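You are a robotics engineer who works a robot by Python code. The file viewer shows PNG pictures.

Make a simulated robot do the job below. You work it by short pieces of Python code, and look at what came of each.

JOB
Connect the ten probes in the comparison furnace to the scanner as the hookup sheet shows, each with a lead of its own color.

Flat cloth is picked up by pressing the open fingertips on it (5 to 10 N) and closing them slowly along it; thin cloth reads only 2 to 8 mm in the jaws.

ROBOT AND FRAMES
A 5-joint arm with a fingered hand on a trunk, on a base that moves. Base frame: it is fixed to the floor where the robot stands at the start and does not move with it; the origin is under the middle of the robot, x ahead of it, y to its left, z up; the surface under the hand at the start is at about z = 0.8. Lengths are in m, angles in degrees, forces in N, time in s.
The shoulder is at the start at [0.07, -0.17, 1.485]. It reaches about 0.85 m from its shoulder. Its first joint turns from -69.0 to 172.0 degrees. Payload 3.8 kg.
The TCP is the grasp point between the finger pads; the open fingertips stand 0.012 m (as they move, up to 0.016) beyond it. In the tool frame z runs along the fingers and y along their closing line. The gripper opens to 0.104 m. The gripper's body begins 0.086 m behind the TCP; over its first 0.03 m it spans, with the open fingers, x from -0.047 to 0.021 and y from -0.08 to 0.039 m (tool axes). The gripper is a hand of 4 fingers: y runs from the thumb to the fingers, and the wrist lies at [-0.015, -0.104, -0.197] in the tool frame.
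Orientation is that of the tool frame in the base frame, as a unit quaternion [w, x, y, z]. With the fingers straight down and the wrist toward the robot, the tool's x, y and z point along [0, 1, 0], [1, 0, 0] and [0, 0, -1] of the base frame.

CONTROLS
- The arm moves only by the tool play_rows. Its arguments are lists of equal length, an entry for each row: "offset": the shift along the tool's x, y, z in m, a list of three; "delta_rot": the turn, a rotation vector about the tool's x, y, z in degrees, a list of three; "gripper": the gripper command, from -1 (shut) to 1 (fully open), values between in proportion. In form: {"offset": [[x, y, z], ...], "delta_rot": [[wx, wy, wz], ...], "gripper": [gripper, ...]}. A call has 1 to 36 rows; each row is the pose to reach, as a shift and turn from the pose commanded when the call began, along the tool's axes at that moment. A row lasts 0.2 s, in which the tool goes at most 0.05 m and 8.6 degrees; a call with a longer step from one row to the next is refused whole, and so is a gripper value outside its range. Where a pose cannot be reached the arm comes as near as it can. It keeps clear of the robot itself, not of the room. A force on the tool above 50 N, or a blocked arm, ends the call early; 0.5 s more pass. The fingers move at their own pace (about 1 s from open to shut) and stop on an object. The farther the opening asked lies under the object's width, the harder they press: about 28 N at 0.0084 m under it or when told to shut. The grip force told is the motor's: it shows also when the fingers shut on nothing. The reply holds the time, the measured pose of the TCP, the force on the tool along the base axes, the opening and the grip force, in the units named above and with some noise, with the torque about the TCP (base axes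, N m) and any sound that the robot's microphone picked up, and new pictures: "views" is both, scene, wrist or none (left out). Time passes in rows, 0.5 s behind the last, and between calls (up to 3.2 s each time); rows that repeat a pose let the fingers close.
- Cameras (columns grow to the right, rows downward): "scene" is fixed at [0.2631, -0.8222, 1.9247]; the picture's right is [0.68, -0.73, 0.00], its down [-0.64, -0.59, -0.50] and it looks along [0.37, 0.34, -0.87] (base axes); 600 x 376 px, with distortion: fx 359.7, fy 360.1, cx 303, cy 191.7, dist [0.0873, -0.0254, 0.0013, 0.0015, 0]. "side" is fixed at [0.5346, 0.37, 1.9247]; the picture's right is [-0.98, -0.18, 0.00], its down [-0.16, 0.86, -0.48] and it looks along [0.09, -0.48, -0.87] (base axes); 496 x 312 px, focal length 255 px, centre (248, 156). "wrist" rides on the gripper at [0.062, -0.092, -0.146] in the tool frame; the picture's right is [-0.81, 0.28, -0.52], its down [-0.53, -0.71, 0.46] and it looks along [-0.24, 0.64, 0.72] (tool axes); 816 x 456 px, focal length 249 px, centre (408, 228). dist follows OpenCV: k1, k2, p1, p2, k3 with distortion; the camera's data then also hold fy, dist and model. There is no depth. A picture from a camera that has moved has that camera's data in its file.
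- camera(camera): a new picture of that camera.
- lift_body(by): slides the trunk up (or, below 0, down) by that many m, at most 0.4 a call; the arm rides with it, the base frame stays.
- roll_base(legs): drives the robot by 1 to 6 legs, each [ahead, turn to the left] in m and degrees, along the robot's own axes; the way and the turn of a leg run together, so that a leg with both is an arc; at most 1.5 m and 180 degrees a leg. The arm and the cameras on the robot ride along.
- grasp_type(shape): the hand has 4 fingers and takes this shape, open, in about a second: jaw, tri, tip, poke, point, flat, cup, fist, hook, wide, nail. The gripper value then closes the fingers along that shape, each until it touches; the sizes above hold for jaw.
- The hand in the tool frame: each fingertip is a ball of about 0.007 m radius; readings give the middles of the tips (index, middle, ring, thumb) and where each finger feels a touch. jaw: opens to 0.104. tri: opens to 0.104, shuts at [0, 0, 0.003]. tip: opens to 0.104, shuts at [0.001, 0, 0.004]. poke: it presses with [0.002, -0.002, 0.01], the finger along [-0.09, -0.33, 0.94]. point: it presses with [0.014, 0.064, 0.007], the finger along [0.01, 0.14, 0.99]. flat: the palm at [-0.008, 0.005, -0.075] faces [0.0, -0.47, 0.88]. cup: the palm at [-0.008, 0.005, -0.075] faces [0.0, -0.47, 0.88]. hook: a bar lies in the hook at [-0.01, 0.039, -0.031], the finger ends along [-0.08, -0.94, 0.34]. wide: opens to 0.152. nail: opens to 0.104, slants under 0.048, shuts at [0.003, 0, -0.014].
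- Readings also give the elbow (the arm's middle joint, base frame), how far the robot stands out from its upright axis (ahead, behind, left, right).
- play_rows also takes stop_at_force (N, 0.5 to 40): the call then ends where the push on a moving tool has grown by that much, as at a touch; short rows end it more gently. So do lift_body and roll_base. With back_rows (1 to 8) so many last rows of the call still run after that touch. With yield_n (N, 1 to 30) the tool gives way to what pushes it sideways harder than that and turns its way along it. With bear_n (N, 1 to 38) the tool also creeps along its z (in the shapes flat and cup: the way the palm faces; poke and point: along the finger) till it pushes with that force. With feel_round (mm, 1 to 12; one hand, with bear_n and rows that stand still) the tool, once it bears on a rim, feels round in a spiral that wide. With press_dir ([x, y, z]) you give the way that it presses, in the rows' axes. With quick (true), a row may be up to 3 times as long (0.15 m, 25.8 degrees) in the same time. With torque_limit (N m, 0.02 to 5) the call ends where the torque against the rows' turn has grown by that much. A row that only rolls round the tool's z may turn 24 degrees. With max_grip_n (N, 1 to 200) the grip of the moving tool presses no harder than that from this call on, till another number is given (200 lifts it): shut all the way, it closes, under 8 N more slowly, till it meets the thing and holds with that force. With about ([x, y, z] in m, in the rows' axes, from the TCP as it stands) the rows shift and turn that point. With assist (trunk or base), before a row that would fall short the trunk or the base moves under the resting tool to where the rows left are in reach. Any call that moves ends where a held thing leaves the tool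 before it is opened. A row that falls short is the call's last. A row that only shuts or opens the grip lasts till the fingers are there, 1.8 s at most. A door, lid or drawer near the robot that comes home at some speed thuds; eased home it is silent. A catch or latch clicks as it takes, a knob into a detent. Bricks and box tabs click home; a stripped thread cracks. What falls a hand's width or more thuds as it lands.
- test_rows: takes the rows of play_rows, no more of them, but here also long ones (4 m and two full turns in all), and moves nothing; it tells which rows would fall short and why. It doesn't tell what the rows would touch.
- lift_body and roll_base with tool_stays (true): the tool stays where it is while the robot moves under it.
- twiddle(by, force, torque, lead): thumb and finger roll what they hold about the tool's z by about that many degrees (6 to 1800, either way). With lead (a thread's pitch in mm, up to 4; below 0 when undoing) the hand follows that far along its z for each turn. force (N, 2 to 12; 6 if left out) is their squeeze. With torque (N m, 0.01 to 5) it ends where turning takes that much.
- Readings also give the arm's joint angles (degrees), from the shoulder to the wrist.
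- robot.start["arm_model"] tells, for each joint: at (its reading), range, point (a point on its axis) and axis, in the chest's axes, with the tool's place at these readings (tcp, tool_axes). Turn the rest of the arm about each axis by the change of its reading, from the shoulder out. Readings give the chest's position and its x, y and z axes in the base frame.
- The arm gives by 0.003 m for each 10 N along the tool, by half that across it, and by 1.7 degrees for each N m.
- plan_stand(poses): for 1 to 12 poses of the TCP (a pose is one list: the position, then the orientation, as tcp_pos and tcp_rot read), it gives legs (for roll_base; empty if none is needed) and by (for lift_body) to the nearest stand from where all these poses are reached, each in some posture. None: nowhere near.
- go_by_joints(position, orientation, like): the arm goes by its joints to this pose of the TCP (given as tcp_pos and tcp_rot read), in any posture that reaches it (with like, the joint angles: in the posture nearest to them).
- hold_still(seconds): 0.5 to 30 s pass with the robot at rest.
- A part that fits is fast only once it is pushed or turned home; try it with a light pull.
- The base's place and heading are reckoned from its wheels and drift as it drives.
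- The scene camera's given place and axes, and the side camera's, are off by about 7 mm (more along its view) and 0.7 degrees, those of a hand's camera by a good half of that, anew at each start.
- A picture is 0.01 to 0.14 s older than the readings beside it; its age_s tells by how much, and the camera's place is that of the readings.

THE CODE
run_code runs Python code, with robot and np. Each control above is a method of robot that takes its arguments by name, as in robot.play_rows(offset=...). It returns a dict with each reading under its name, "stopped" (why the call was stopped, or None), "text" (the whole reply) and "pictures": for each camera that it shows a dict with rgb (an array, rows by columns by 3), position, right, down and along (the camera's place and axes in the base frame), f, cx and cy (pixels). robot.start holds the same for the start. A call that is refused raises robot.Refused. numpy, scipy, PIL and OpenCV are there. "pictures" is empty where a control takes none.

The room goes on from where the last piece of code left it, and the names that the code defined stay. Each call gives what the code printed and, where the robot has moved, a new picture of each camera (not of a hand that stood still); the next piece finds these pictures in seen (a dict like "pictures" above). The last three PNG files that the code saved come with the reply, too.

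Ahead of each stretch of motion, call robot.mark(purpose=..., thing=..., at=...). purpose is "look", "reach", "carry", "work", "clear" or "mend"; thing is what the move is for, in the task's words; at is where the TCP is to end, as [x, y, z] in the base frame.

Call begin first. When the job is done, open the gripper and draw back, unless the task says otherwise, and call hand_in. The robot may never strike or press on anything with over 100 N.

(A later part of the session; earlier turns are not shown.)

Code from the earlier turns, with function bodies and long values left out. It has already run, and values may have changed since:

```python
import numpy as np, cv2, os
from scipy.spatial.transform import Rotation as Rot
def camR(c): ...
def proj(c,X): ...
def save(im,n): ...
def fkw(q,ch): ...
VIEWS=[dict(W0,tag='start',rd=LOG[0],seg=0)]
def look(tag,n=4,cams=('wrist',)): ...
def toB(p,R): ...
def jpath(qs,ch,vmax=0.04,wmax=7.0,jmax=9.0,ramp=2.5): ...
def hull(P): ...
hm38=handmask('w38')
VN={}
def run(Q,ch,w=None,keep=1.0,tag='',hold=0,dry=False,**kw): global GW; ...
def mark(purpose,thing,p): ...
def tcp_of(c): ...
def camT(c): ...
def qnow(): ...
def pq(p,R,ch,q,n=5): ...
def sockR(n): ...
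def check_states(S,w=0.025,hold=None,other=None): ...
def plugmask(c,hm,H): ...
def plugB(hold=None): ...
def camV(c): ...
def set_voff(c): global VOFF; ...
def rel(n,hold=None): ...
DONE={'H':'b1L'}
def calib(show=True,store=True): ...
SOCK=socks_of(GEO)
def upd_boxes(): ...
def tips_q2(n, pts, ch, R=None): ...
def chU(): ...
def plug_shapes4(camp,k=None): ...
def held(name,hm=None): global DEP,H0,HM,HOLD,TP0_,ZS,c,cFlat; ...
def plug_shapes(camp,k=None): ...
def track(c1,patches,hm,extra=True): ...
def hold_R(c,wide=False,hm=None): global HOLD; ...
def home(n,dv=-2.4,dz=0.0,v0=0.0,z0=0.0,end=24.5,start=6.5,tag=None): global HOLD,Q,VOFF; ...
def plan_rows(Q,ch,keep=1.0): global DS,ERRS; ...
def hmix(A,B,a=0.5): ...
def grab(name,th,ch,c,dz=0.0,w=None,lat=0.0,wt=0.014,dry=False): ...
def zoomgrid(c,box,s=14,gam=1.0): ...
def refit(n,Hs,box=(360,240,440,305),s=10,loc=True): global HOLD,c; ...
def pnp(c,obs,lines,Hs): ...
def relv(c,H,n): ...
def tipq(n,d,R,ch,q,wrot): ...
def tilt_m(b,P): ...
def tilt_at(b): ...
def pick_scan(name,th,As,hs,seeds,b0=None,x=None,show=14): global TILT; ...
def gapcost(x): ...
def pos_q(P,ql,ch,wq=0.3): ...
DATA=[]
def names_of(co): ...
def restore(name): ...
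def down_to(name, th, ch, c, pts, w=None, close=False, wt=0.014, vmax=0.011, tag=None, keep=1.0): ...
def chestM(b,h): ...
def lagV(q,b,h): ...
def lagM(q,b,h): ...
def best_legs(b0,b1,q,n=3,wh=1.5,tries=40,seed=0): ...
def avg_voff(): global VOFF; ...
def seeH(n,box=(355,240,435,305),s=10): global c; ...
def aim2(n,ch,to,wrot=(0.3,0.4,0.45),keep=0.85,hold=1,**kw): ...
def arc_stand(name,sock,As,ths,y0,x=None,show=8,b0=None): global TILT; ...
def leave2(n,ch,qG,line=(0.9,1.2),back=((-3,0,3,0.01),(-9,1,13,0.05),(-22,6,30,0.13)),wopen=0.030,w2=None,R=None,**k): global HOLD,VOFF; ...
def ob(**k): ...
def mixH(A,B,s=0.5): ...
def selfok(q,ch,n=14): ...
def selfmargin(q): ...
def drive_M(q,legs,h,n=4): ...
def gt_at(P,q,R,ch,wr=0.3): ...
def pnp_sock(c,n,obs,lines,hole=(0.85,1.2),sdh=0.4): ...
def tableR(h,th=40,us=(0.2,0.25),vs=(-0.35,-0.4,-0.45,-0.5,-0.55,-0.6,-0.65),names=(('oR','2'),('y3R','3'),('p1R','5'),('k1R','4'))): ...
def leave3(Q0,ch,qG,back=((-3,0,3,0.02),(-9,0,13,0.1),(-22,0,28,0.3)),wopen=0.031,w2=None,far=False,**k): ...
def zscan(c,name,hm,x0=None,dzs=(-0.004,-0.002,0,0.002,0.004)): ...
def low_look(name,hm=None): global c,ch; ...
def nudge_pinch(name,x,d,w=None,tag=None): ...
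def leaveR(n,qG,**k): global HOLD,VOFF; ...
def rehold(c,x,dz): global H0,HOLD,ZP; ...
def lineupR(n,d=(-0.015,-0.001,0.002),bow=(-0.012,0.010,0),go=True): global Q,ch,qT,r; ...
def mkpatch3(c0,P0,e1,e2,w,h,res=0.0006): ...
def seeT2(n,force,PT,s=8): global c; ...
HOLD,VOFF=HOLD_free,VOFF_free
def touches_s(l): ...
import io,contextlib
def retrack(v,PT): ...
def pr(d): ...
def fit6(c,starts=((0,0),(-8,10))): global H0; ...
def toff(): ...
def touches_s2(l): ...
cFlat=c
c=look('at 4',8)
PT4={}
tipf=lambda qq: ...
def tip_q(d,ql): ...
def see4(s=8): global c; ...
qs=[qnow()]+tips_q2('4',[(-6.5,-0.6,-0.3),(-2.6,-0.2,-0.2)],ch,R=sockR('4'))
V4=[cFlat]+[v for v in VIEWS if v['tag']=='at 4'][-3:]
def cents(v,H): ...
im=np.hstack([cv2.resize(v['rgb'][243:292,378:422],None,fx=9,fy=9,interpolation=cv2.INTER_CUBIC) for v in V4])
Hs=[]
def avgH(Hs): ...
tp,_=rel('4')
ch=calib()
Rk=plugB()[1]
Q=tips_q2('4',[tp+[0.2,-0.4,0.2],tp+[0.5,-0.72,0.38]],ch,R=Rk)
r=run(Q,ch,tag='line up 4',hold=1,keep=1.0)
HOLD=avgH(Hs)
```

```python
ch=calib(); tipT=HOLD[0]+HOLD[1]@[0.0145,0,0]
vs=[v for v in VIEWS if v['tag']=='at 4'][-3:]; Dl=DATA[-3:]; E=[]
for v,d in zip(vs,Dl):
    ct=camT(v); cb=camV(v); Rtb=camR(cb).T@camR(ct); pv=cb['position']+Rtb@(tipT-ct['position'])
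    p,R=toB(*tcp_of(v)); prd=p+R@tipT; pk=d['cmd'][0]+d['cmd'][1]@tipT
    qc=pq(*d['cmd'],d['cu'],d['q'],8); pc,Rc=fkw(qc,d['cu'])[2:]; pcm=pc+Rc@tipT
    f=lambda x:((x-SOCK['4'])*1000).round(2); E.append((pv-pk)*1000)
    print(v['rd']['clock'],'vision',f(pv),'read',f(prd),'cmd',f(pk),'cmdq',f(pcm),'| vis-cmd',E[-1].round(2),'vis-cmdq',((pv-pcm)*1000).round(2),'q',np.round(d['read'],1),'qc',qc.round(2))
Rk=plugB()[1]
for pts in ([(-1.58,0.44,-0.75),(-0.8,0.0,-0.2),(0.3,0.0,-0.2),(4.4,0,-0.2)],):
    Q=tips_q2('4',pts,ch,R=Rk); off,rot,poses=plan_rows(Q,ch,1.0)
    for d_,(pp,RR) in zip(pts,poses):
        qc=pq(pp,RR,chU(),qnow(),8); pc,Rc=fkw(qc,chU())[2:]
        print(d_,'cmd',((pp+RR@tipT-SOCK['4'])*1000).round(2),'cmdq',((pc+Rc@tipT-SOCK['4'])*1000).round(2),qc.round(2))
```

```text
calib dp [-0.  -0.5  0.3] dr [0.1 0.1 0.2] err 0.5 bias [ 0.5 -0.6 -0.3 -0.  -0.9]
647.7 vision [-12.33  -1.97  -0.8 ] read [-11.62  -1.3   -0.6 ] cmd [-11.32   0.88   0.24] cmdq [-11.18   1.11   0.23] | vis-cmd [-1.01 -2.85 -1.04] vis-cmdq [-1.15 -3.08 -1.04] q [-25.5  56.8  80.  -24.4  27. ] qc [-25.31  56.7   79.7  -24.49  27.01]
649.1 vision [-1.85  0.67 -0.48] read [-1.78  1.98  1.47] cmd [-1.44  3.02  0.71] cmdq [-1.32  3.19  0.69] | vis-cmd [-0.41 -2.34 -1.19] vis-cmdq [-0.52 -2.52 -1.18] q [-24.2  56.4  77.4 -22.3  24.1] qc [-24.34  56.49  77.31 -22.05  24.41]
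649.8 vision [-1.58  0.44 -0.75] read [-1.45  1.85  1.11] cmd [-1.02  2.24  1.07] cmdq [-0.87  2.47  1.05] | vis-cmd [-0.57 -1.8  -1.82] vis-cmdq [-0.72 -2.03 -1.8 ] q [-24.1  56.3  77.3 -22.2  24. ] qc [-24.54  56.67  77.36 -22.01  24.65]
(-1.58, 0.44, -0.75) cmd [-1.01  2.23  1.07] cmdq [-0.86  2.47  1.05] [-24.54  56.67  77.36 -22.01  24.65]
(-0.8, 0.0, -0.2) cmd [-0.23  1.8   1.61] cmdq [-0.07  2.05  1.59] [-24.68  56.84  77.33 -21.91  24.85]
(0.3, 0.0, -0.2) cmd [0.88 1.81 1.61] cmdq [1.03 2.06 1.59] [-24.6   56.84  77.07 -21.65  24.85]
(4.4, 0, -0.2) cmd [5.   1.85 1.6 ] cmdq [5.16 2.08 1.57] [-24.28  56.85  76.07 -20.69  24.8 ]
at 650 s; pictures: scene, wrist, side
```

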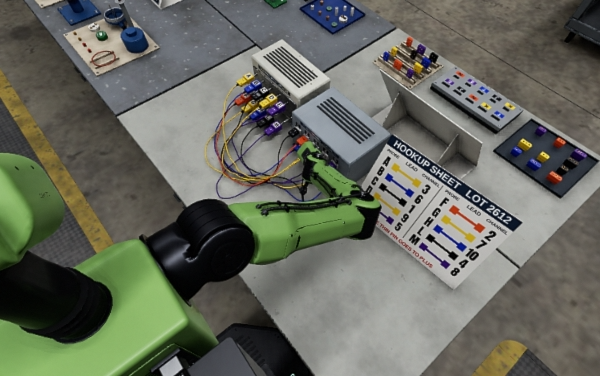

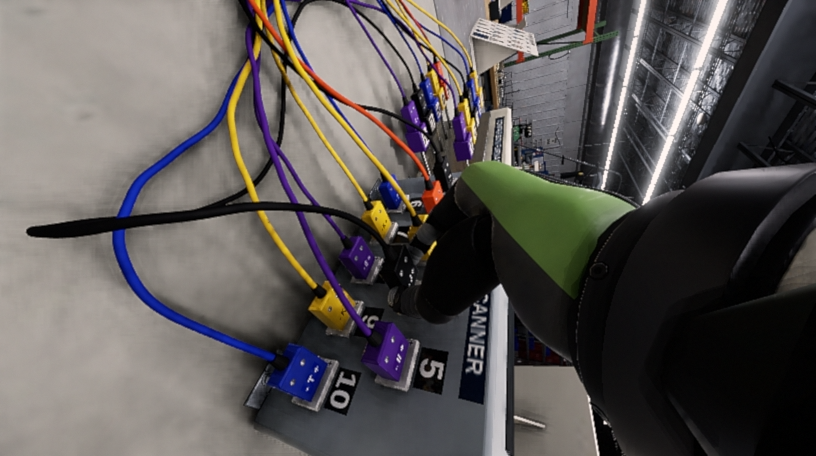

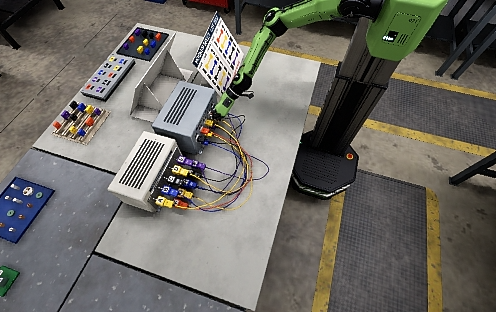

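```python
Q=tips_q2('4',[(-1.3,0.1,-0.3),(-1.0,-0.1,-0.05)],ch,R=Rk)
r=run(Q,ch,tag='line up 4',hold=1,keep=1.0); print(r['fingertips'],toff()*1000)
def see4q():
    global HOLD
    with contextlib.redirect_stdout(io.StringIO()) as f_:
        see4(); track(c,PT4,plugmask(c,HM,HOLD),extra=False); set_voff(c); rel('4')
    print('\n'.join([l for l in f_.getvalue().split('\n') if l.startswith(('view','touch mid','pin tips'))][-4:]))
see4q(); Hs.append(HOLD); HOLD=avgH(Hs); set_voff(c); rel('4')
```

```text
[line up 4] 3 rows; miss mm [ 1.2 -0.4 -2.4] deg [0.09 0.16 0.06]
tcpB [ 0.8883 -0.2572  0.9077] q [-24.4  56.6  77.4 -22.2  24.4] F [-0.3752 -0.8656  0.2   ] w 0.0192 ff 12.5 base [ 0.244 -0.593 88.37 ] tilt [ 0.03 -0.  ] stop None
['touch: [[-0.0008, 0.0124, 0.0036], -, -, [-0.0005, -0.0136, 0.0027]]']
[[-0.0006, 0.0163, 0.0035], [-0.0081, -0.0016, -0.0594], [-0.0251, -0.0049, -0.065], [-0.0013, -0.019, 0.0033]] [ 0.3214  0.2286 -0.0286]
touch mid moved in plug [-0.75  0.35  0.19] turn from flat [-0.6 -0.6 -0.7] rms 0.038 tips moved [ 0.4  -0.22  0.06] touch line [-0.4  1.1]
pin tips from 4: mm [-0.49 -0.65 -0.28] roll,pitch,yaw [-1.9  0.5  0.3]
view [-1.4 -0.9  0.4 -1.5  0.1 -0.6] {'l10': 0.03, 'l5': 0.05, 'p10': 0.04, 'p5': 0.09, 'p8': 0.05, 'end': 0.16}
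pin tips from 4: mm [-0.49 -0.65 -0.28] roll,pitch,yaw [-1.9  0.5  0.3]
pin tips from 4: mm [-0.78 -0.49 -0.32] roll,pitch,yaw [-1.6  0.6  0.4]
at 651 s; pictures: scene, wrist, side, a.png
```

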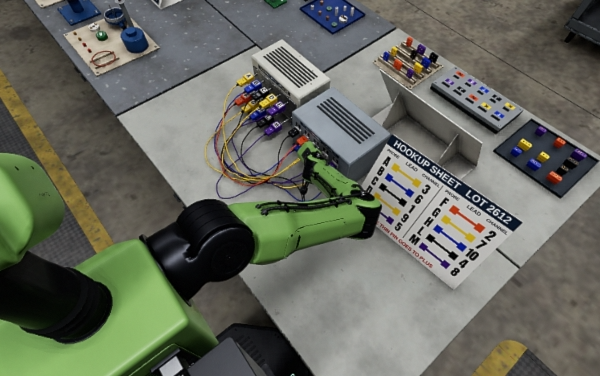

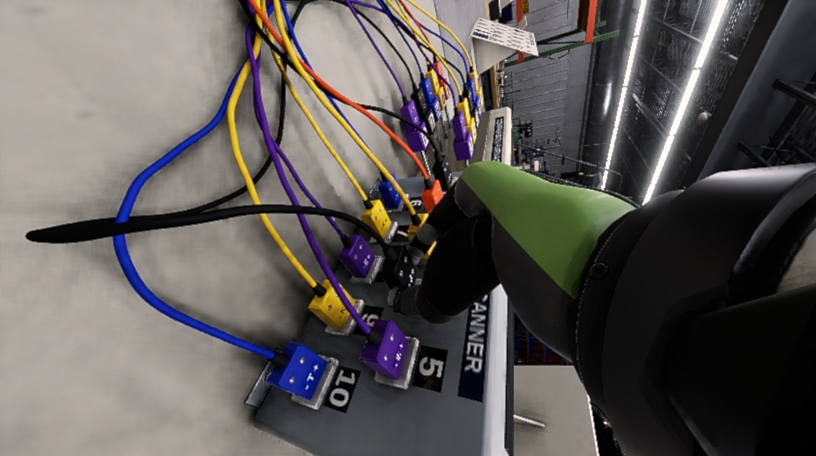

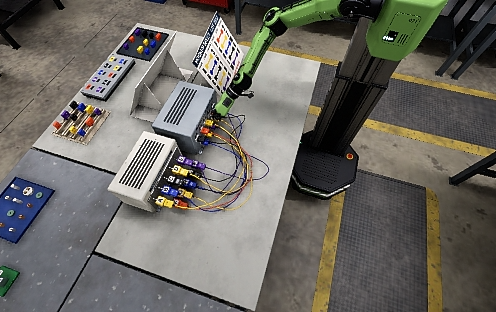

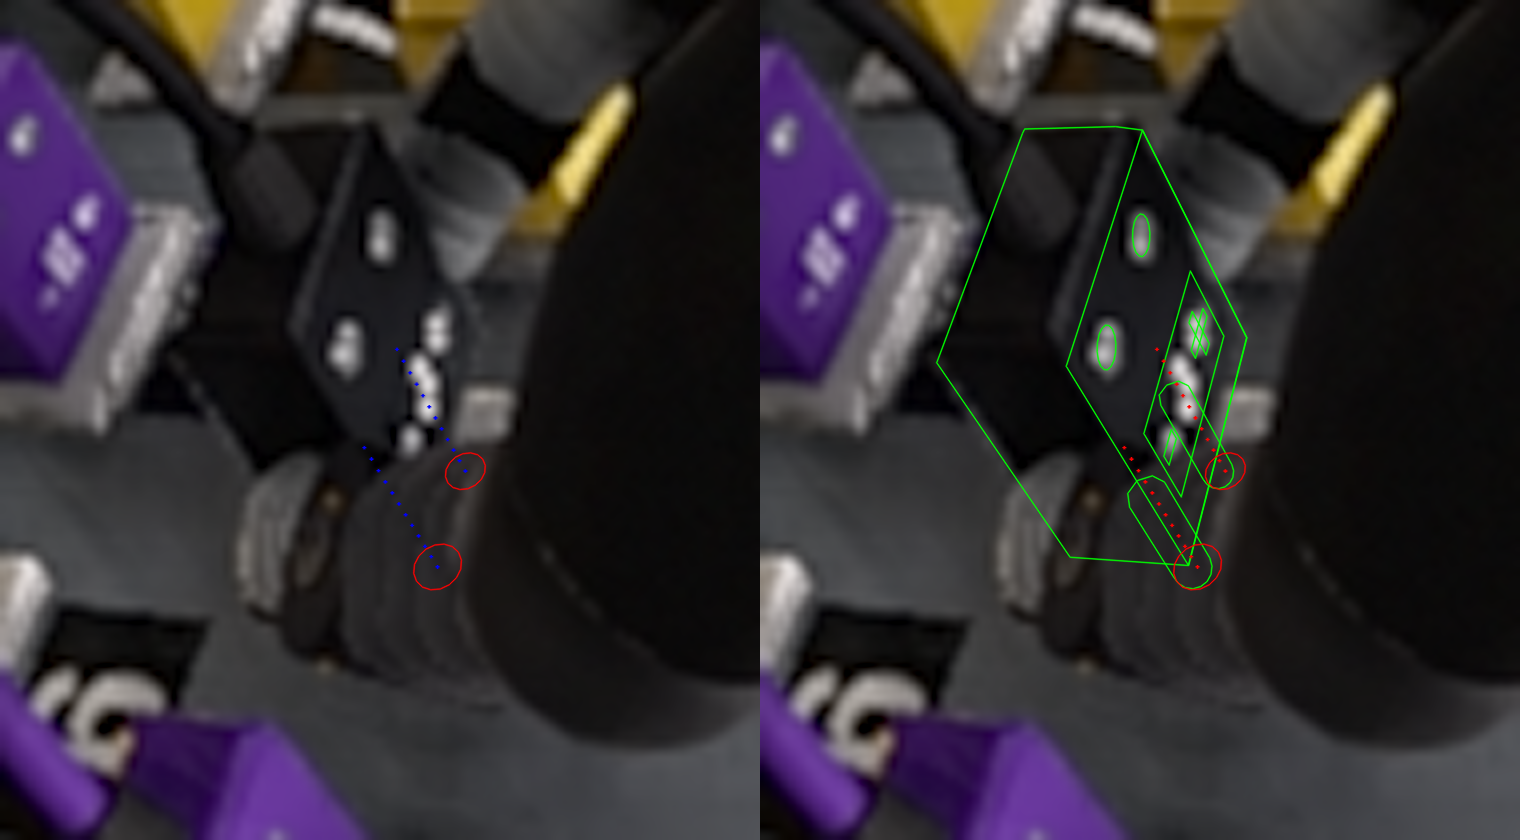

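```python
ch=calib(); HOLD_free=HOLD; VOFF_free=VOFF.copy(); Rk=plugB()[1]
r=run(tips_q2('4',[(-0.3,-0.3,-0.05),(0.5,-0.25,0.0),(1.7,-0.25,0.0),(3.1,-0.25,0.0),(4.5,-0.25,0.0)],ch,R=Rk),ch,tag='feed 4',hold=1,keep=1.0); print(r['fingertips'])
see4q()
```

```text
calib dp [-0.8  0.5  2.6] dr [ 0.  -0.   0.1] err 2.6 bias [ 0.7 -0.9 -1.   0.7 -1.1]
[feed 4] 6 rows; miss mm [-0.3 -1.2  1.5] deg [-0.14 -0.1   0.06]
tcpB [ 0.8933 -0.2581  0.9095] q [-24.2  56.9  76.5 -21.1  24.5] F [-0.7518  0.2912  0.3   ] w 0.0192 ff 12.2 base [ 0.244 -0.593 88.37 ] tilt [0.02 0.  ] stop None
['touch: [[0.0005, 0.0119, 0.0044], -, -, [-0.0008, -0.0139, 0.0033]]']
[[-0.0006, 0.0163, 0.0035], [-0.0081, -0.0016, -0.0594], [-0.0251, -0.0049, -0.065], [-0.0013, -0.019, 0.0033]]
touch mid moved in plug [-0.75  0.34  0.11] turn from flat [ 0.4  1.5 -0.2] rms 0.044 tips moved [ 0.2   0.1  -0.97] touch line [-0.   0.1]
pin tips from 4: mm [3.97 0.   0.21] roll,pitch,yaw [-0.7  2.4  0.8]
view [-1.6  0.2  0.1 -0.4  0.6 -0. ] {'l10': 0.05, 'l5': 0.05, 'p10': 0.03, 'p5': 0.13, 'p8': 0.02, 'end': 0.11}
pin tips from 4: mm [ 3.96 -0.01  0.21] roll,pitch,yaw [-0.7  2.4  0.8]
at 652 s; pictures: scene, wrist, side, a.png
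```

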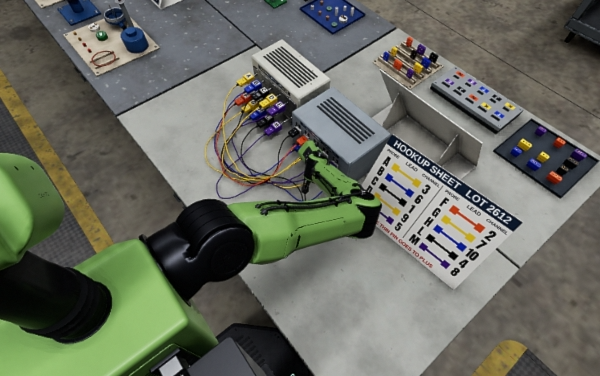

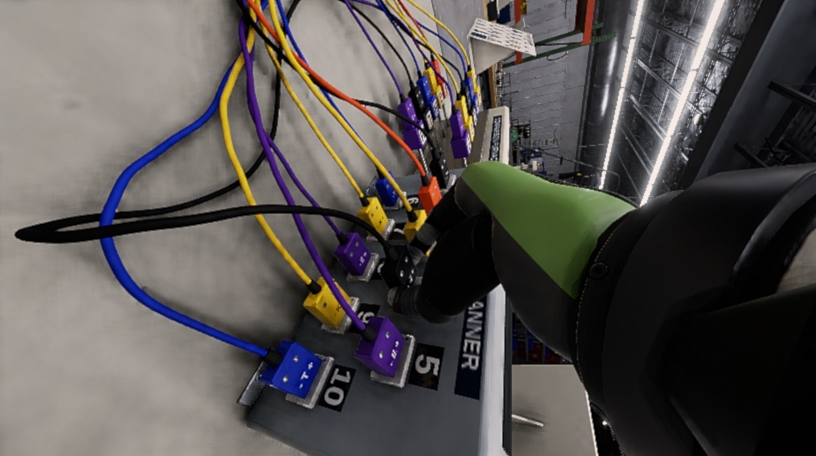

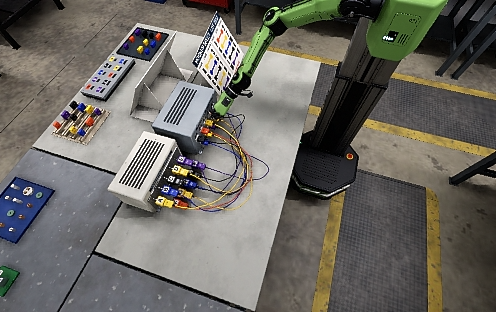

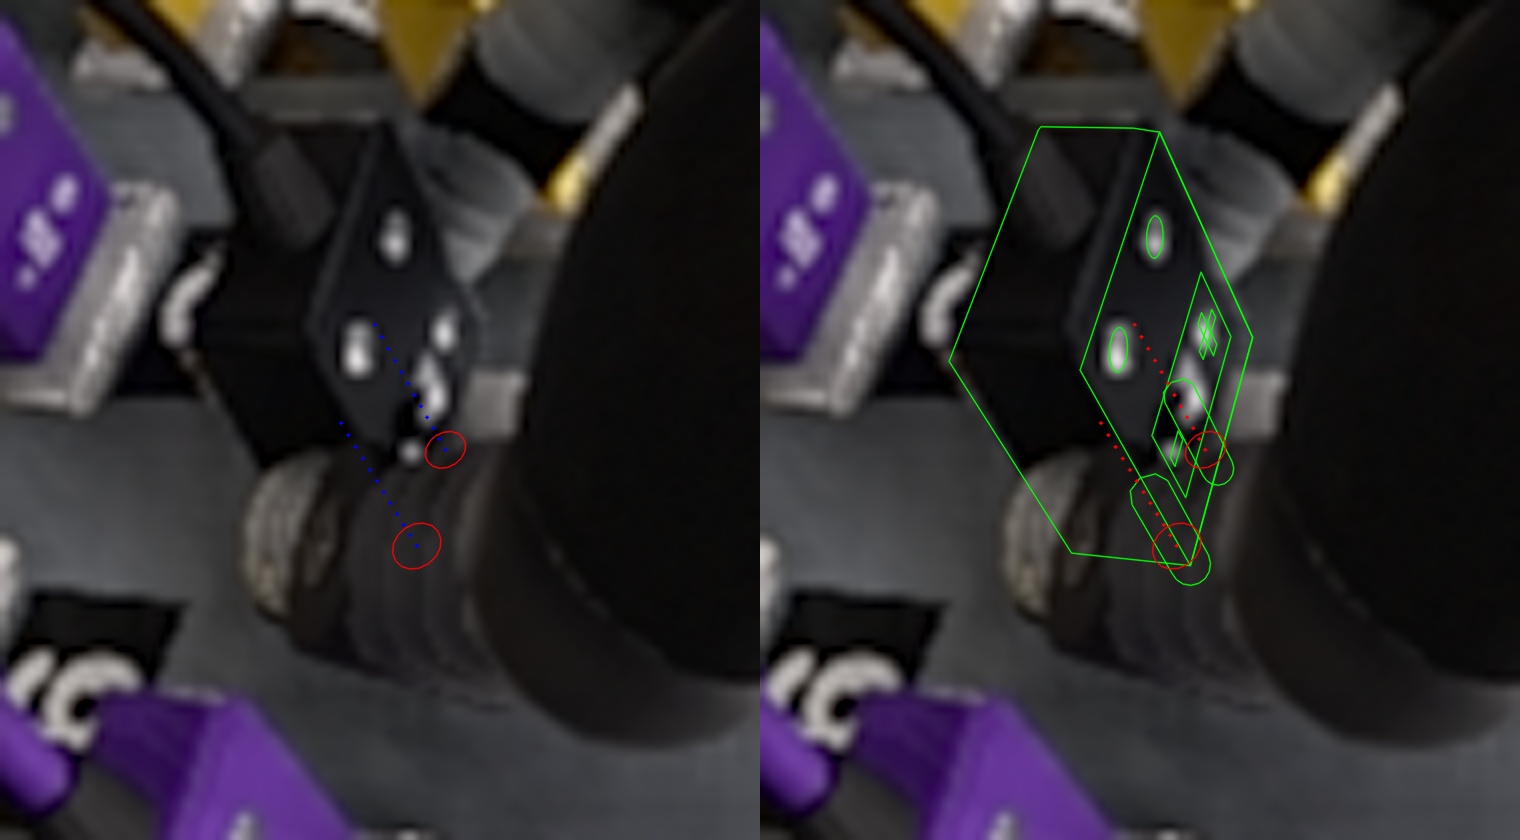

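```python
r=home('4',dv=-2.6,v0=-0.3,z0=-1.0,dz=-0.3,end=24.0,start=6.2)
print(r['text'])
see4q()
```

```text
[home 4] 8 rows; miss mm [-7.9  1.3  3.1] deg [0.04 0.21 0.39]
tcpB [ 0.9052 -0.2581  0.9096] q [-22.8  56.6  72.5 -17.5  24.2] F [-11.8471  -0.5719  -0.7   ] w 0.0168 ff 28.5 base [ 0.244 -0.593 88.37 ] tilt [-0.06  0.02] stop None
['touch: [[-0.0005, 0.0115, 0.0035], -, -, [0.0002, -0.0128, 0.0027]]', 'heard: snap']
clock: 654.2
tcp_pos: [0.8507, -0.3914, 0.9099]
tcp_rot: [0.329, 0.073, 0.941, -0.012]
wrist_force: [-11.8, 1.2, -0.7]
ft_torque: [-0.01, 0.07, 0.04]
grip_width: 0.0168
finger_force: 28.5
shape: tip
fingertips: [[0.0008, 0.0162, 0.0045], [-0.0078, -0.0036, -0.0592], [-0.0251, -0.0049, -0.065], [-0.0004, -0.0178, 0.0027]]
touch: [[-0.0005, 0.0115, 0.0035], -, -, [0.0002, -0.0128, 0.0027]]
joint angles: [-22.8, 56.6, 0.0, 72.5, 0.0, -17.5, 24.2]
elbow: [0.5949, -0.6791, 1.2287]
joints allow a turn about the tool's z of: [0.0, 0.0]
trunk travel left (down, up): [-0.866, 0.074]
robot x, y, heading: [0.1461, -0.6243, 79.8]
stands out: [0.394, 0.272, 0.309, 0.67]
chest position: [0.1422, -0.6221, 1.4127]
chest axes: [[0.1766, 0.9843, -0.0003], [-0.9843, 0.1766, -0.0011], [-0.001, 0.0005, 1.0]]
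heard: snap
stops so far: 3
touch mid moved in plug [-0.34  0.03 -0.32] turn from flat [-0.3 -1.2  0. ] rms 0.041 tips moved [-0.88  1.09 -0.13] touch line [ 1.2 -1.9]
pin tips from 4: mm [16.02  0.49  0.27] roll,pitch,yaw [-0.2 -0.5  1. ]
view [-0.5 -0.3 -0.8 -1.4  0.5 -0.6] {'l10': 0.08, 'l5': 0.08, 'p10': 0.03, 'p5': 0.11, 'p8': 0.13, 'end': 0.13}
pin tips from 4: mm [16.01  0.48  0.28] roll,pitch,yaw [-0.2 -0.5  1. ]
at 654 s; pictures: scene, wrist, side, a.png
```

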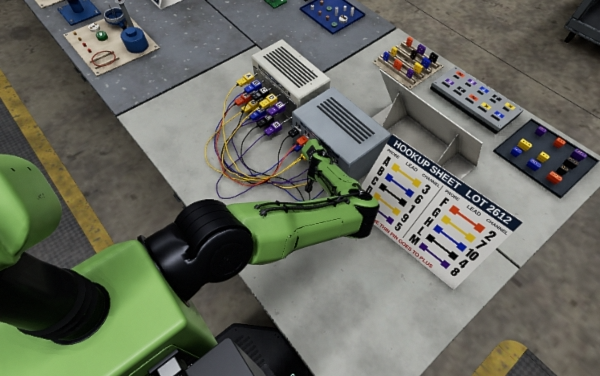

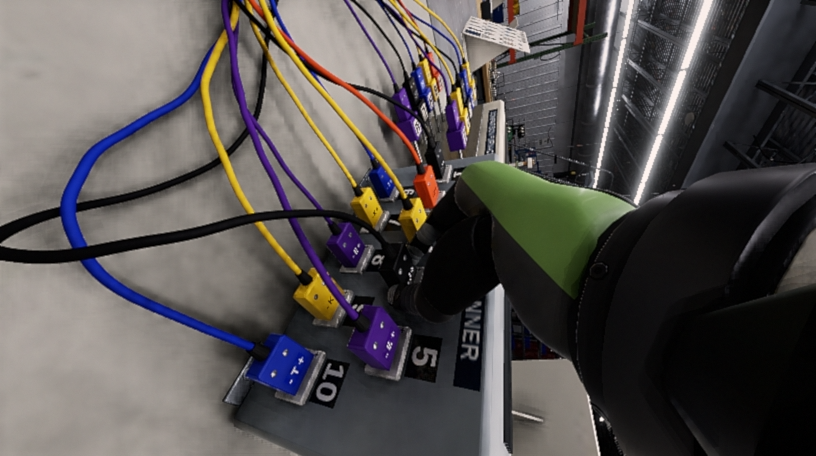

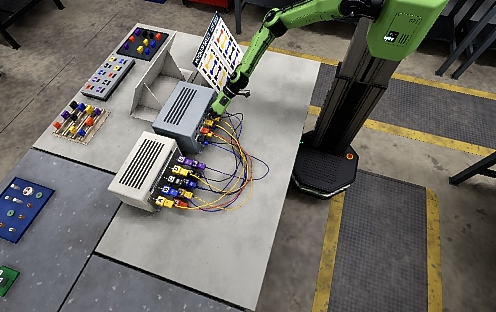

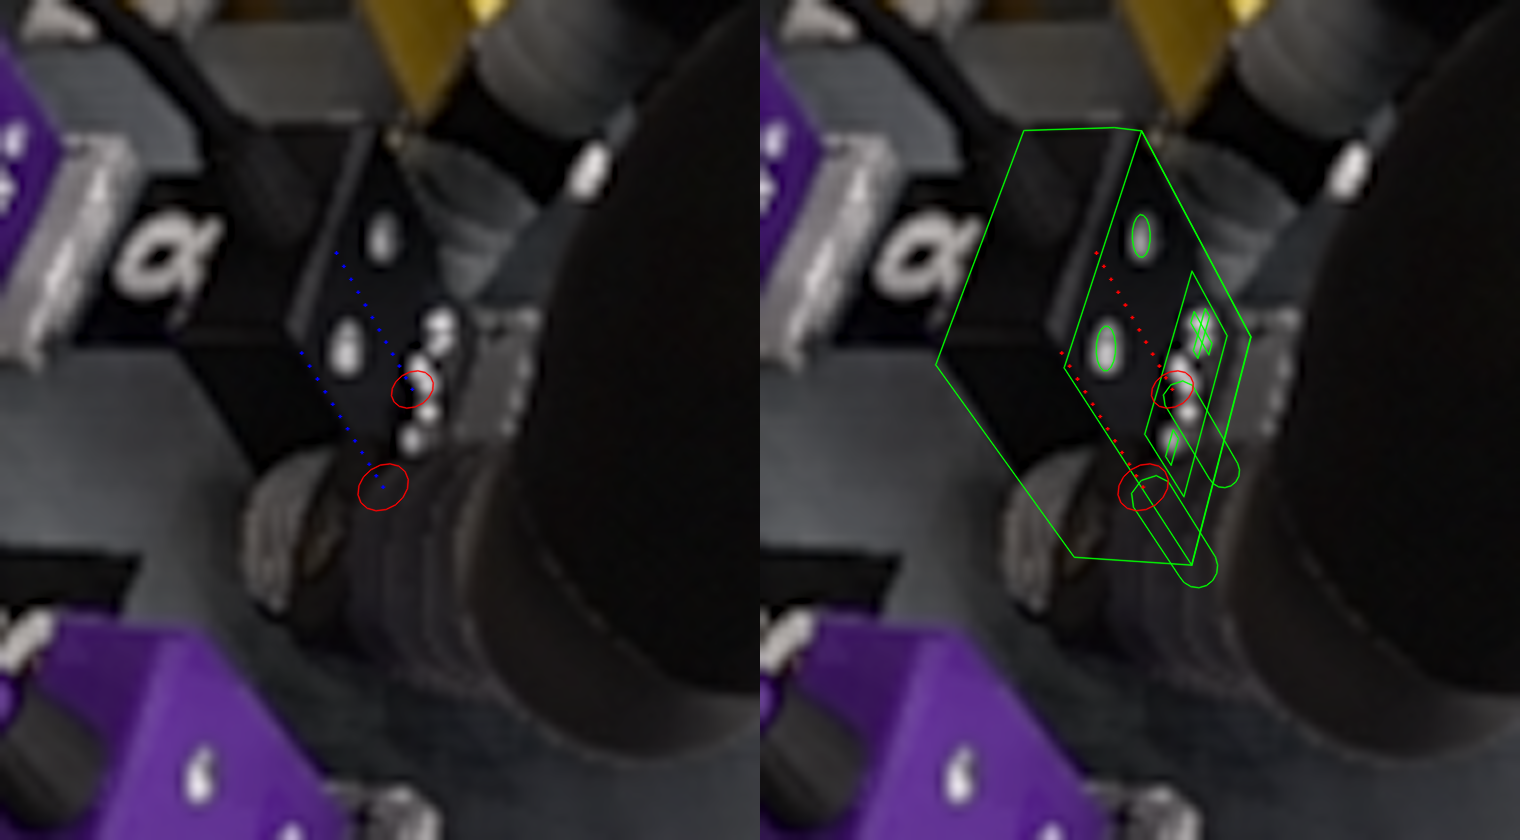

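```python
DONE['4']='k1R'; upd_boxes(); print(len(DONE),DONE)
ct=camT(c); ims=[]
cands=[(0.72,-0.25,1.03),(0.70,-0.15,1.04),(0.68,-0.08,1.04)]
for P in cands:
    qG=pos_q(np.array(P),np.array([-30,62,100,-35,30.]),ch); p,R=fkw(qG,ch)[2:]; print(P,qG.round(),check_states([(qG,ch)],0.06))
    cs=dict(ct); cs['position']=p+R@ct['position']
    for k in('right','down','along'): cs[k]=R@ct[k]
    im=np.ascontiguousarray(((hm38>0)[...,None]*np.uint8([200,200,200])).astype(np.uint8))
    for s_ in DONE:
        uv=proj(cs,SOCK[s_]); cv2.putText(im,s_,tuple(uv.astype(int)),0,0.35,(255,0,0))
    ims.append(im[:,150:600])
save(np.hstack(ims),'a.png')
```

```text
20 {'H': 'b1L', 'L': 'k1L', 'C': 'k2L', '6': 'b2R', 'M': 'p2L', '7': 'y1R', '8': 'p2R', '9': 'y2R', '10': 'b1R', '1': 'k2R', 'E': 'p1L', 'D': 'y2L', 'G': 'y1L', 'F': 'oL', 'B': 'b2L', 'A': 'y3L', '2': 'oR', '3': 'y3R', '5': 'p1R', '4': 'k1R'}
(0.72, -0.25, 1.03) [-40.  74. 125. -62.  26.] gear 0.181 plug 5 bench 0.212 arm 0.34
(0.7, -0.15, 1.04) [-28.  66. 114. -34.  30.] gear 0.190 plug 2 bench 0.223 arm 0.31
(0.68, -0.08, 1.04) [-12.  48. 104. -27.  32.] gear 0.208 plug 1 bench 0.212 arm 0.29
at 654 s; pictures: a.png
```

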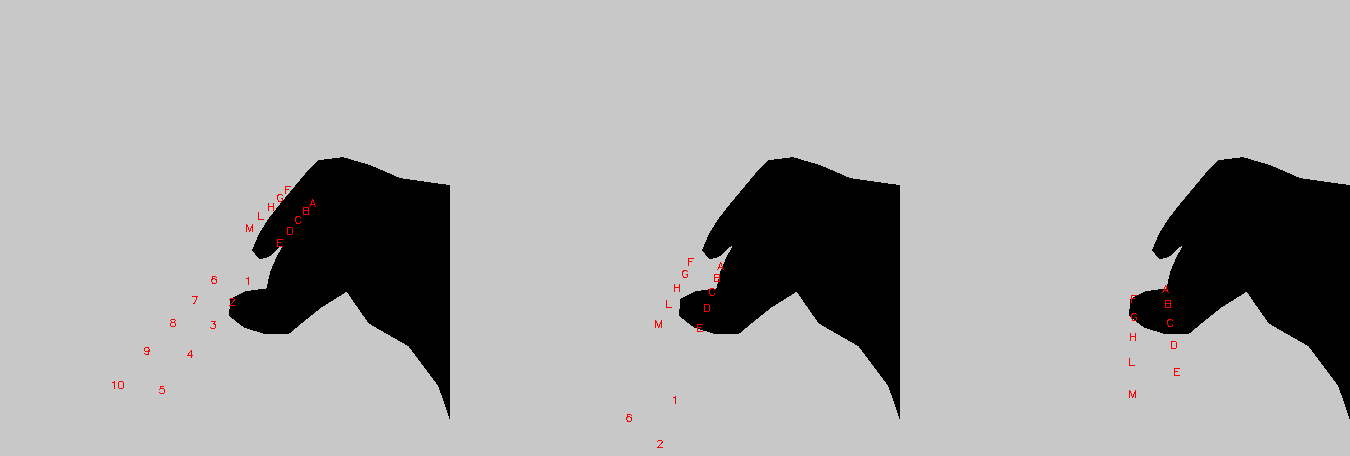

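```python
ims=[]; QG=[]
for P,ql in (((0.76,-0.25,1.08),[-32,66,105,-40,25.]),((0.76,-0.24,1.10),[-30,66,108,-35,10.]),((0.74,-0.24,1.10),[-32,66,112,-40,15.])):
    qG=pos_q(np.array(P),np.array(ql),ch); p,R=fkw(qG,ch)[2:]; print(P,qG.round(),check_states([(qG,ch)],0.06),'tool z',R[:,2].round(2)); QG.append(qG)
    cs=dict(ct); cs['position']=p+R@ct['position']
    for k in('right','down','along'): cs[k]=R@ct[k]
    im=np.ascontiguousarray(((hm38>0)[...,None]*np.uint8([200,200,200])).astype(np.uint8))
    for s_ in DONE:
        uv=proj(cs,SOCK[s_]); cv2.putText(im,s_,tuple(uv.astype(int)),0,0.35,(255,0,0))
    ims.append(im[:,100:550])
save(np.hstack(ims),'a.png')
```

```text
(0.76, -0.25, 1.08) [-37.  78. 127. -75.  21.] gear 0.178 scanner bench 0.259 arm 0.36 tool z [ 0.87 -0.04 -0.48]
(0.76, -0.24, 1.1) [-35.  79. 128. -76.   6.] gear 0.189 scanner bench 0.274 arm 0.36 tool z [ 0.93  0.04 -0.36]
(0.74, -0.24, 1.1) [-36.  79. 131. -77.  11.] gear 0.208 scanner bench 0.276 arm 0.37 tool z [ 0.91  0.05 -0.42]
at 654 s; pictures: a.png
```

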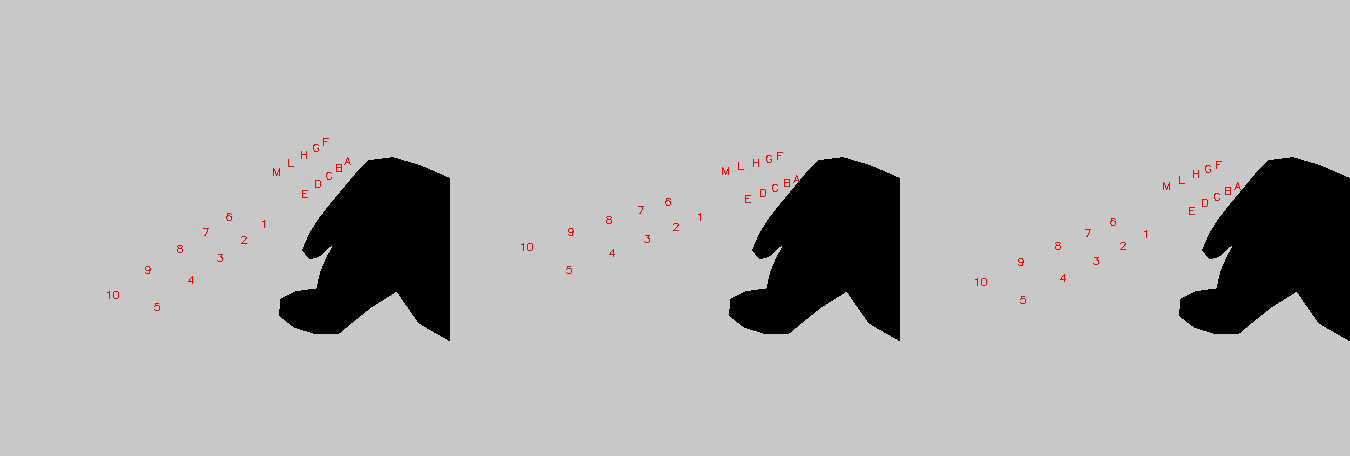

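```python
qG=QG[0]; HOLD,VOFF=HOLD_free,VOFF_free
Q0=tips_q2('4',[(21,-1.6,-1.1),(17.3,-0.6,-0.9)],ch,R=sockR('4'))
q=Q0[-1]; P0=fkw(q,ch)[2]; qs=[q]
for a,b_,z,s in((-3,-0.7,3,0.01),(-9,-1.5,13,0.06),(-24,-2,32,0.17),(-60,0,75,0.42),(-105,4,125,0.73)): qs.append(pos_q(P0+np.array([a,b_,z])/1000,q+(qG-q)*s,ch))
Q1=list(jpath(qs+[qG],ch,ramp=3.5)); Q=list(Q0)+[Q0[-1]]+Q1; W=[0,0,0.028]+[0.028 if i<5 else 0.045 for i in range(len(Q1))]
for qq,w_ in zip(Q,W): print(fkw(qq,ch)[2].round(3),qq.round(),w_,check_states([(qq,ch)],max(w_,0.018)))
run(Q,ch,w=W,keep=0.3,dry=True); print(ERRS)
```

```text
[ 0.91  -0.258  0.907] [-22.  56.  71. -17.  23.] 0 gear -0.010 scanner bench 0.096 arm 0.18
[ 0.906 -0.257  0.907] [-22.  56.  72. -18.  23.] 0 gear -0.007 scanner bench 0.096 arm 0.18
[ 0.906 -0.257  0.907] [-22.  56.  72. -18.  23.] 0.028 gear -0.007 scanner bench 0.097 arm 0.18
[ 0.903 -0.258  0.911] [-23.  57.  74. -19.  23.] 0.028 gear -0.002 scanner bench 0.100 arm 0.19
[ 0.897 -0.259  0.92 ] [-25.  58.  77. -22.  23.] 0.028 gear 0.003 plug 4 bench 0.108 arm 0.20
[ 0.887 -0.259  0.933] [-28.  61.  83. -27.  22.] 0.028 gear 0.012 plug 4 bench 0.121 arm 0.21
[ 0.873 -0.258  0.95 ] [-31.  63.  90. -34.  22.] 0.028 gear 0.027 plug 4 bench 0.137 arm 0.23
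[ 0.856 -0.258  0.97 ] [-33.  66.  97. -43.  22.] 0.028 gear 0.047 plug 4 bench 0.156 arm 0.25
[ 0.837 -0.256  0.993] [-34.  69. 104. -51.  21.] 0.045 gear 0.073 plug 3 bench 0.176 arm 0.27
[ 0.814 -0.254  1.018] [-35.  71. 111. -59.  21.] 0.045 gear 0.102 scanner bench 0.200 arm 0.30
[ 0.792 -0.252  1.042] [-36.  74. 118. -66.  21.] 0.045 gear 0.132 scanner bench 0.224 arm 0.32
[ 0.776 -0.251  1.061] [-37.  76. 122. -71.  21.] 0.045 gear 0.155 scanner bench 0.242 arm 0.34
[ 0.765 -0.25   1.074] [-37.  78. 125. -74.  21.] 0.045 gear 0.171 scanner bench 0.255 arm 0.35
[ 0.76 -0.25  1.08] [-37.  78. 127. -75.  21.] 0.045 gear 0.179 scanner bench 0.261 arm 0.36
dry ok 14 (np.float64(0.033302216807437515), np.float64(4.335799456127778))
[2, 2, 2, 2, 2, 2, 2, 1, 1, 1, 1, 1, 2, 2]
at 654 s; pictures: scene, wrist, side
```

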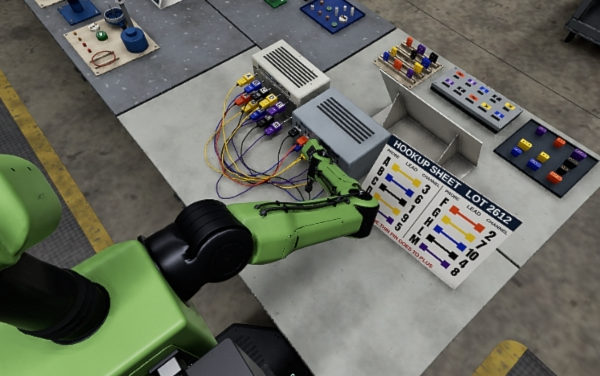

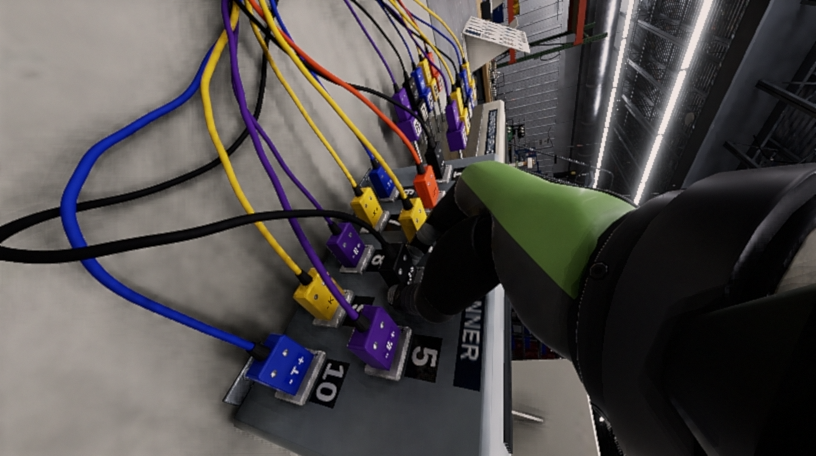

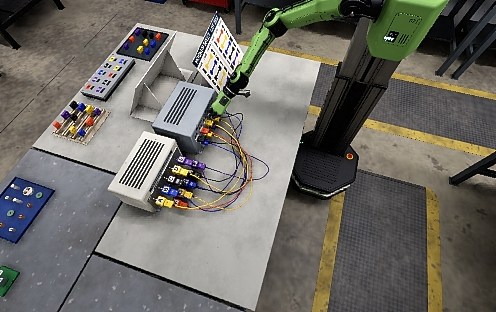

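```python
Q0=tips_q2('4',[(20.5,-1.6,-1.1),(16.4,-0.6,-0.9)],ch,R=sockR('4'))
q=Q0[-1]; P0=fkw(q,ch)[2]; qs=[q]
for a,b_,z,s in((-3,-0.7,3,0.01),(-9,-1.5,13,0.06),(-24,-2,32,0.17),(-60,0,75,0.42),(-105,4,125,0.73)): qs.append(pos_q(P0+np.array([a,b_,z])/1000,q+(qG-q)*s,ch))
Q1=list(jpath(qs+[qG],ch,ramp=3.5)); Q=list(Q0)+[Q0[-1]]+Q1; W=[0,0,0.030]+[0.030 if i<4 else 0.06 for i in range(len(Q1))]
mark('clear','black lead plug in scanner channel 4',fkw(qG,ch)[2])
r=run(Q,ch,w=W,keep=0.3,tag='leave 4'); print(r['text'])
c=look('final',12)
im=np.clip((c['rgb'].astype(float)/255)**0.75*255,0,255).astype(np.uint8)
save(cv2.resize(np.rot90(im[110:340,170:480]).copy(),None,fx=4.5,fy=4.5,interpolation=cv2.INTER_CUBIC),'a.png')
```

```text
[leave 4] 14 rows; miss mm [-1.2 -0.7 -1.6] deg [0.18 0.05 0.14]
tcpB [ 0.7589 -0.2506  1.0783] q [-37.1  78.8 127.3 -75.4  21.1] F [ 0.1138 -0.084   0.1   ] w 0.0578 ff 0.1 base [ 0.244 -0.593 88.37 ] tilt [0.02 0.01] stop None
clock: 658.0
tcp_pos: [0.7075, -0.3631, 1.0792]
tcp_rot: [0.488, -0.069, 0.859, -0.139]
wrist_force: [0.1, -0.1, 0.1]
ft_torque: [0.03, -0.06, 0.01]
grip_width: 0.0578
finger_force: 0.1
shape: tip
fingertips: [[-0.0005, 0.0369, 0.0037], [-0.0081, -0.0047, -0.0472], [-0.0242, -0.006, -0.0557], [0.0002, -0.038, 0.0031]]
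joint angles: [-37.1, 78.8, 0.0, 127.3, 0.0, -75.4, 21.1]
elbow: [0.65, -0.6635, 1.3415]
joints allow a turn about the tool's z of: [0.0, 0.0]
trunk travel left (down, up): [-0.866, 0.074]
robot x, y, heading: [0.1462, -0.6243, 79.8]
stands out: [0.409, 0.272, 0.309, 0.577]
chest position: [0.1444, -0.6223, 1.4127]
chest axes: [[0.1771, 0.9842, -0.0002], [-0.9842, 0.1771, 0.0003], [0.0004, 0.0001, 1.0]]
stops so far: 3
at 658 s; pictures: scene, wrist, side, a.png
```

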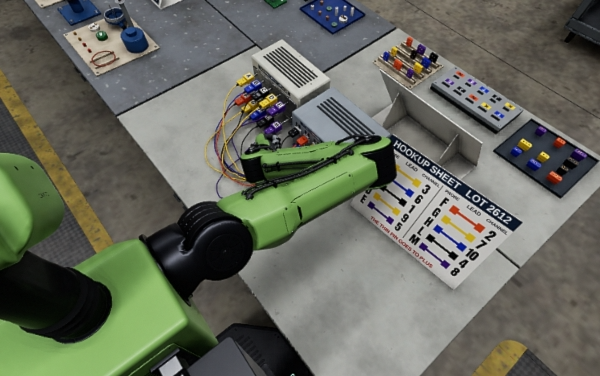

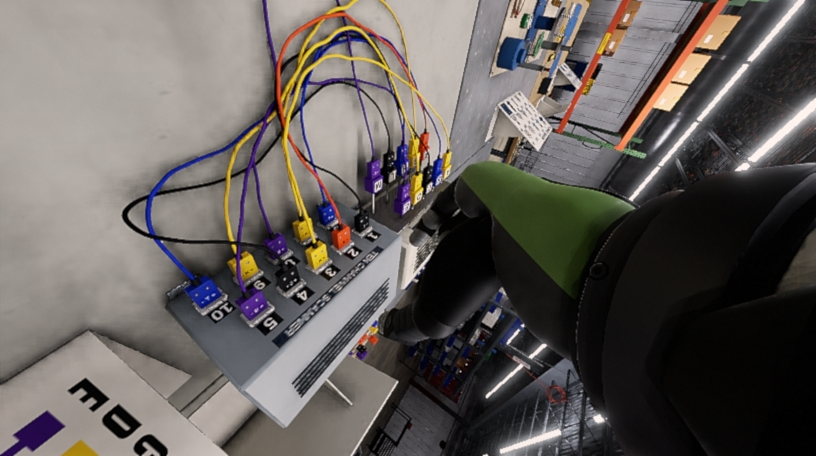

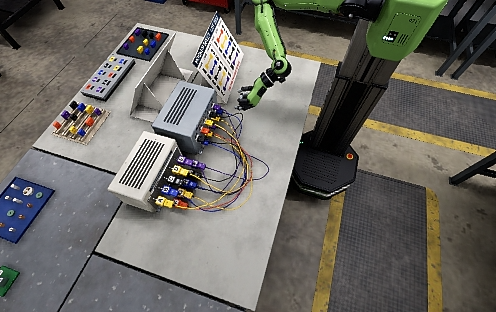

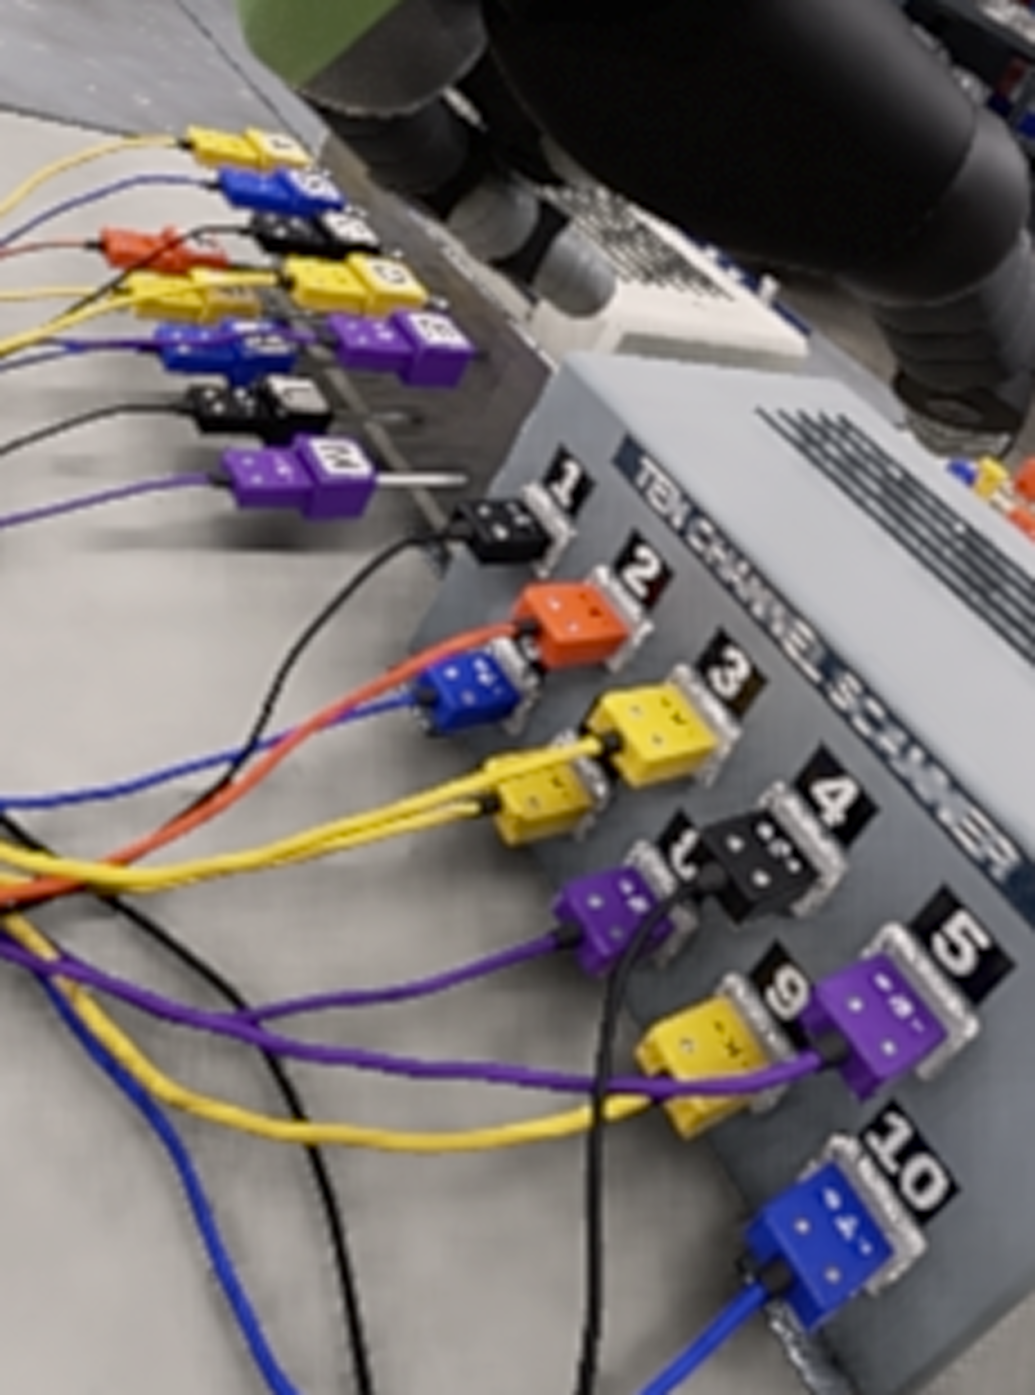

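```python
vi=len(VIEWS)-1; VN[vi]=np.zeros(6); hmF=np.ones((456,816))
PTf={k:v for k,v in PT4.items() if k in('l10','l5','l4','end')}
with contextlib.redirect_stdout(io.StringIO()): track(c,PTf,hmF,extra=False); track(c,PTf,hmF,extra=False)
cb=camV(c); print(VN[vi]*1000)
def ov(box,s):
    x0,y0,x1,y1=box; im=np.clip((c['rgb'][y0:y1,x0:x1].astype(float)/255)**0.7*255,0,255).astype(np.uint8); im=cv2.resize(im,None,fx=s,fy=s,interpolation=cv2.INTER_CUBIC); o=im.copy()
    for n_ in DONE:
        Rs=sockR(n_)
        for lab,P in plug_shapes4(Rs.T@(cb['position']-SOCK[n_])):
            if lab in('hull','boot','scr'): cv2.polylines(o,[((hull(proj(cb,P@Rs.T+SOCK[n_]))-[x0,y0])*s).astype(np.int32)],True,(0,255,0),1)
    return np.hstack([im,o])
save(ov((355,120,465,225),7),'a.png'); save(ov((175,190,385,335),4),'b.png')
s0=robot.start['pictures']; s1={k:robot.camera(camera=k)['pictures'][k] for k in('scene','side')}
A_=np.hstack([s0['scene']['rgb'],s1['scene']['rgb']]); 
B_=np.hstack([s0['side']['rgb'],s1['side']['rgb']]) if 'side' in s0 else None
if B_ is not None: A_=np.vstack([A_,cv2.resize(B_,(1200,377))])
save(cv2.resize(A_,None,fx=1.35,fy=1.35,interpolation=cv2.INTER_CUBIC),'c.png')
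```

```text
[-0.4326 -1.4445 -0.6795 -0.2937  1.947  -2.6391]
at 658 s; pictures: a.png, b.png, c.png
```

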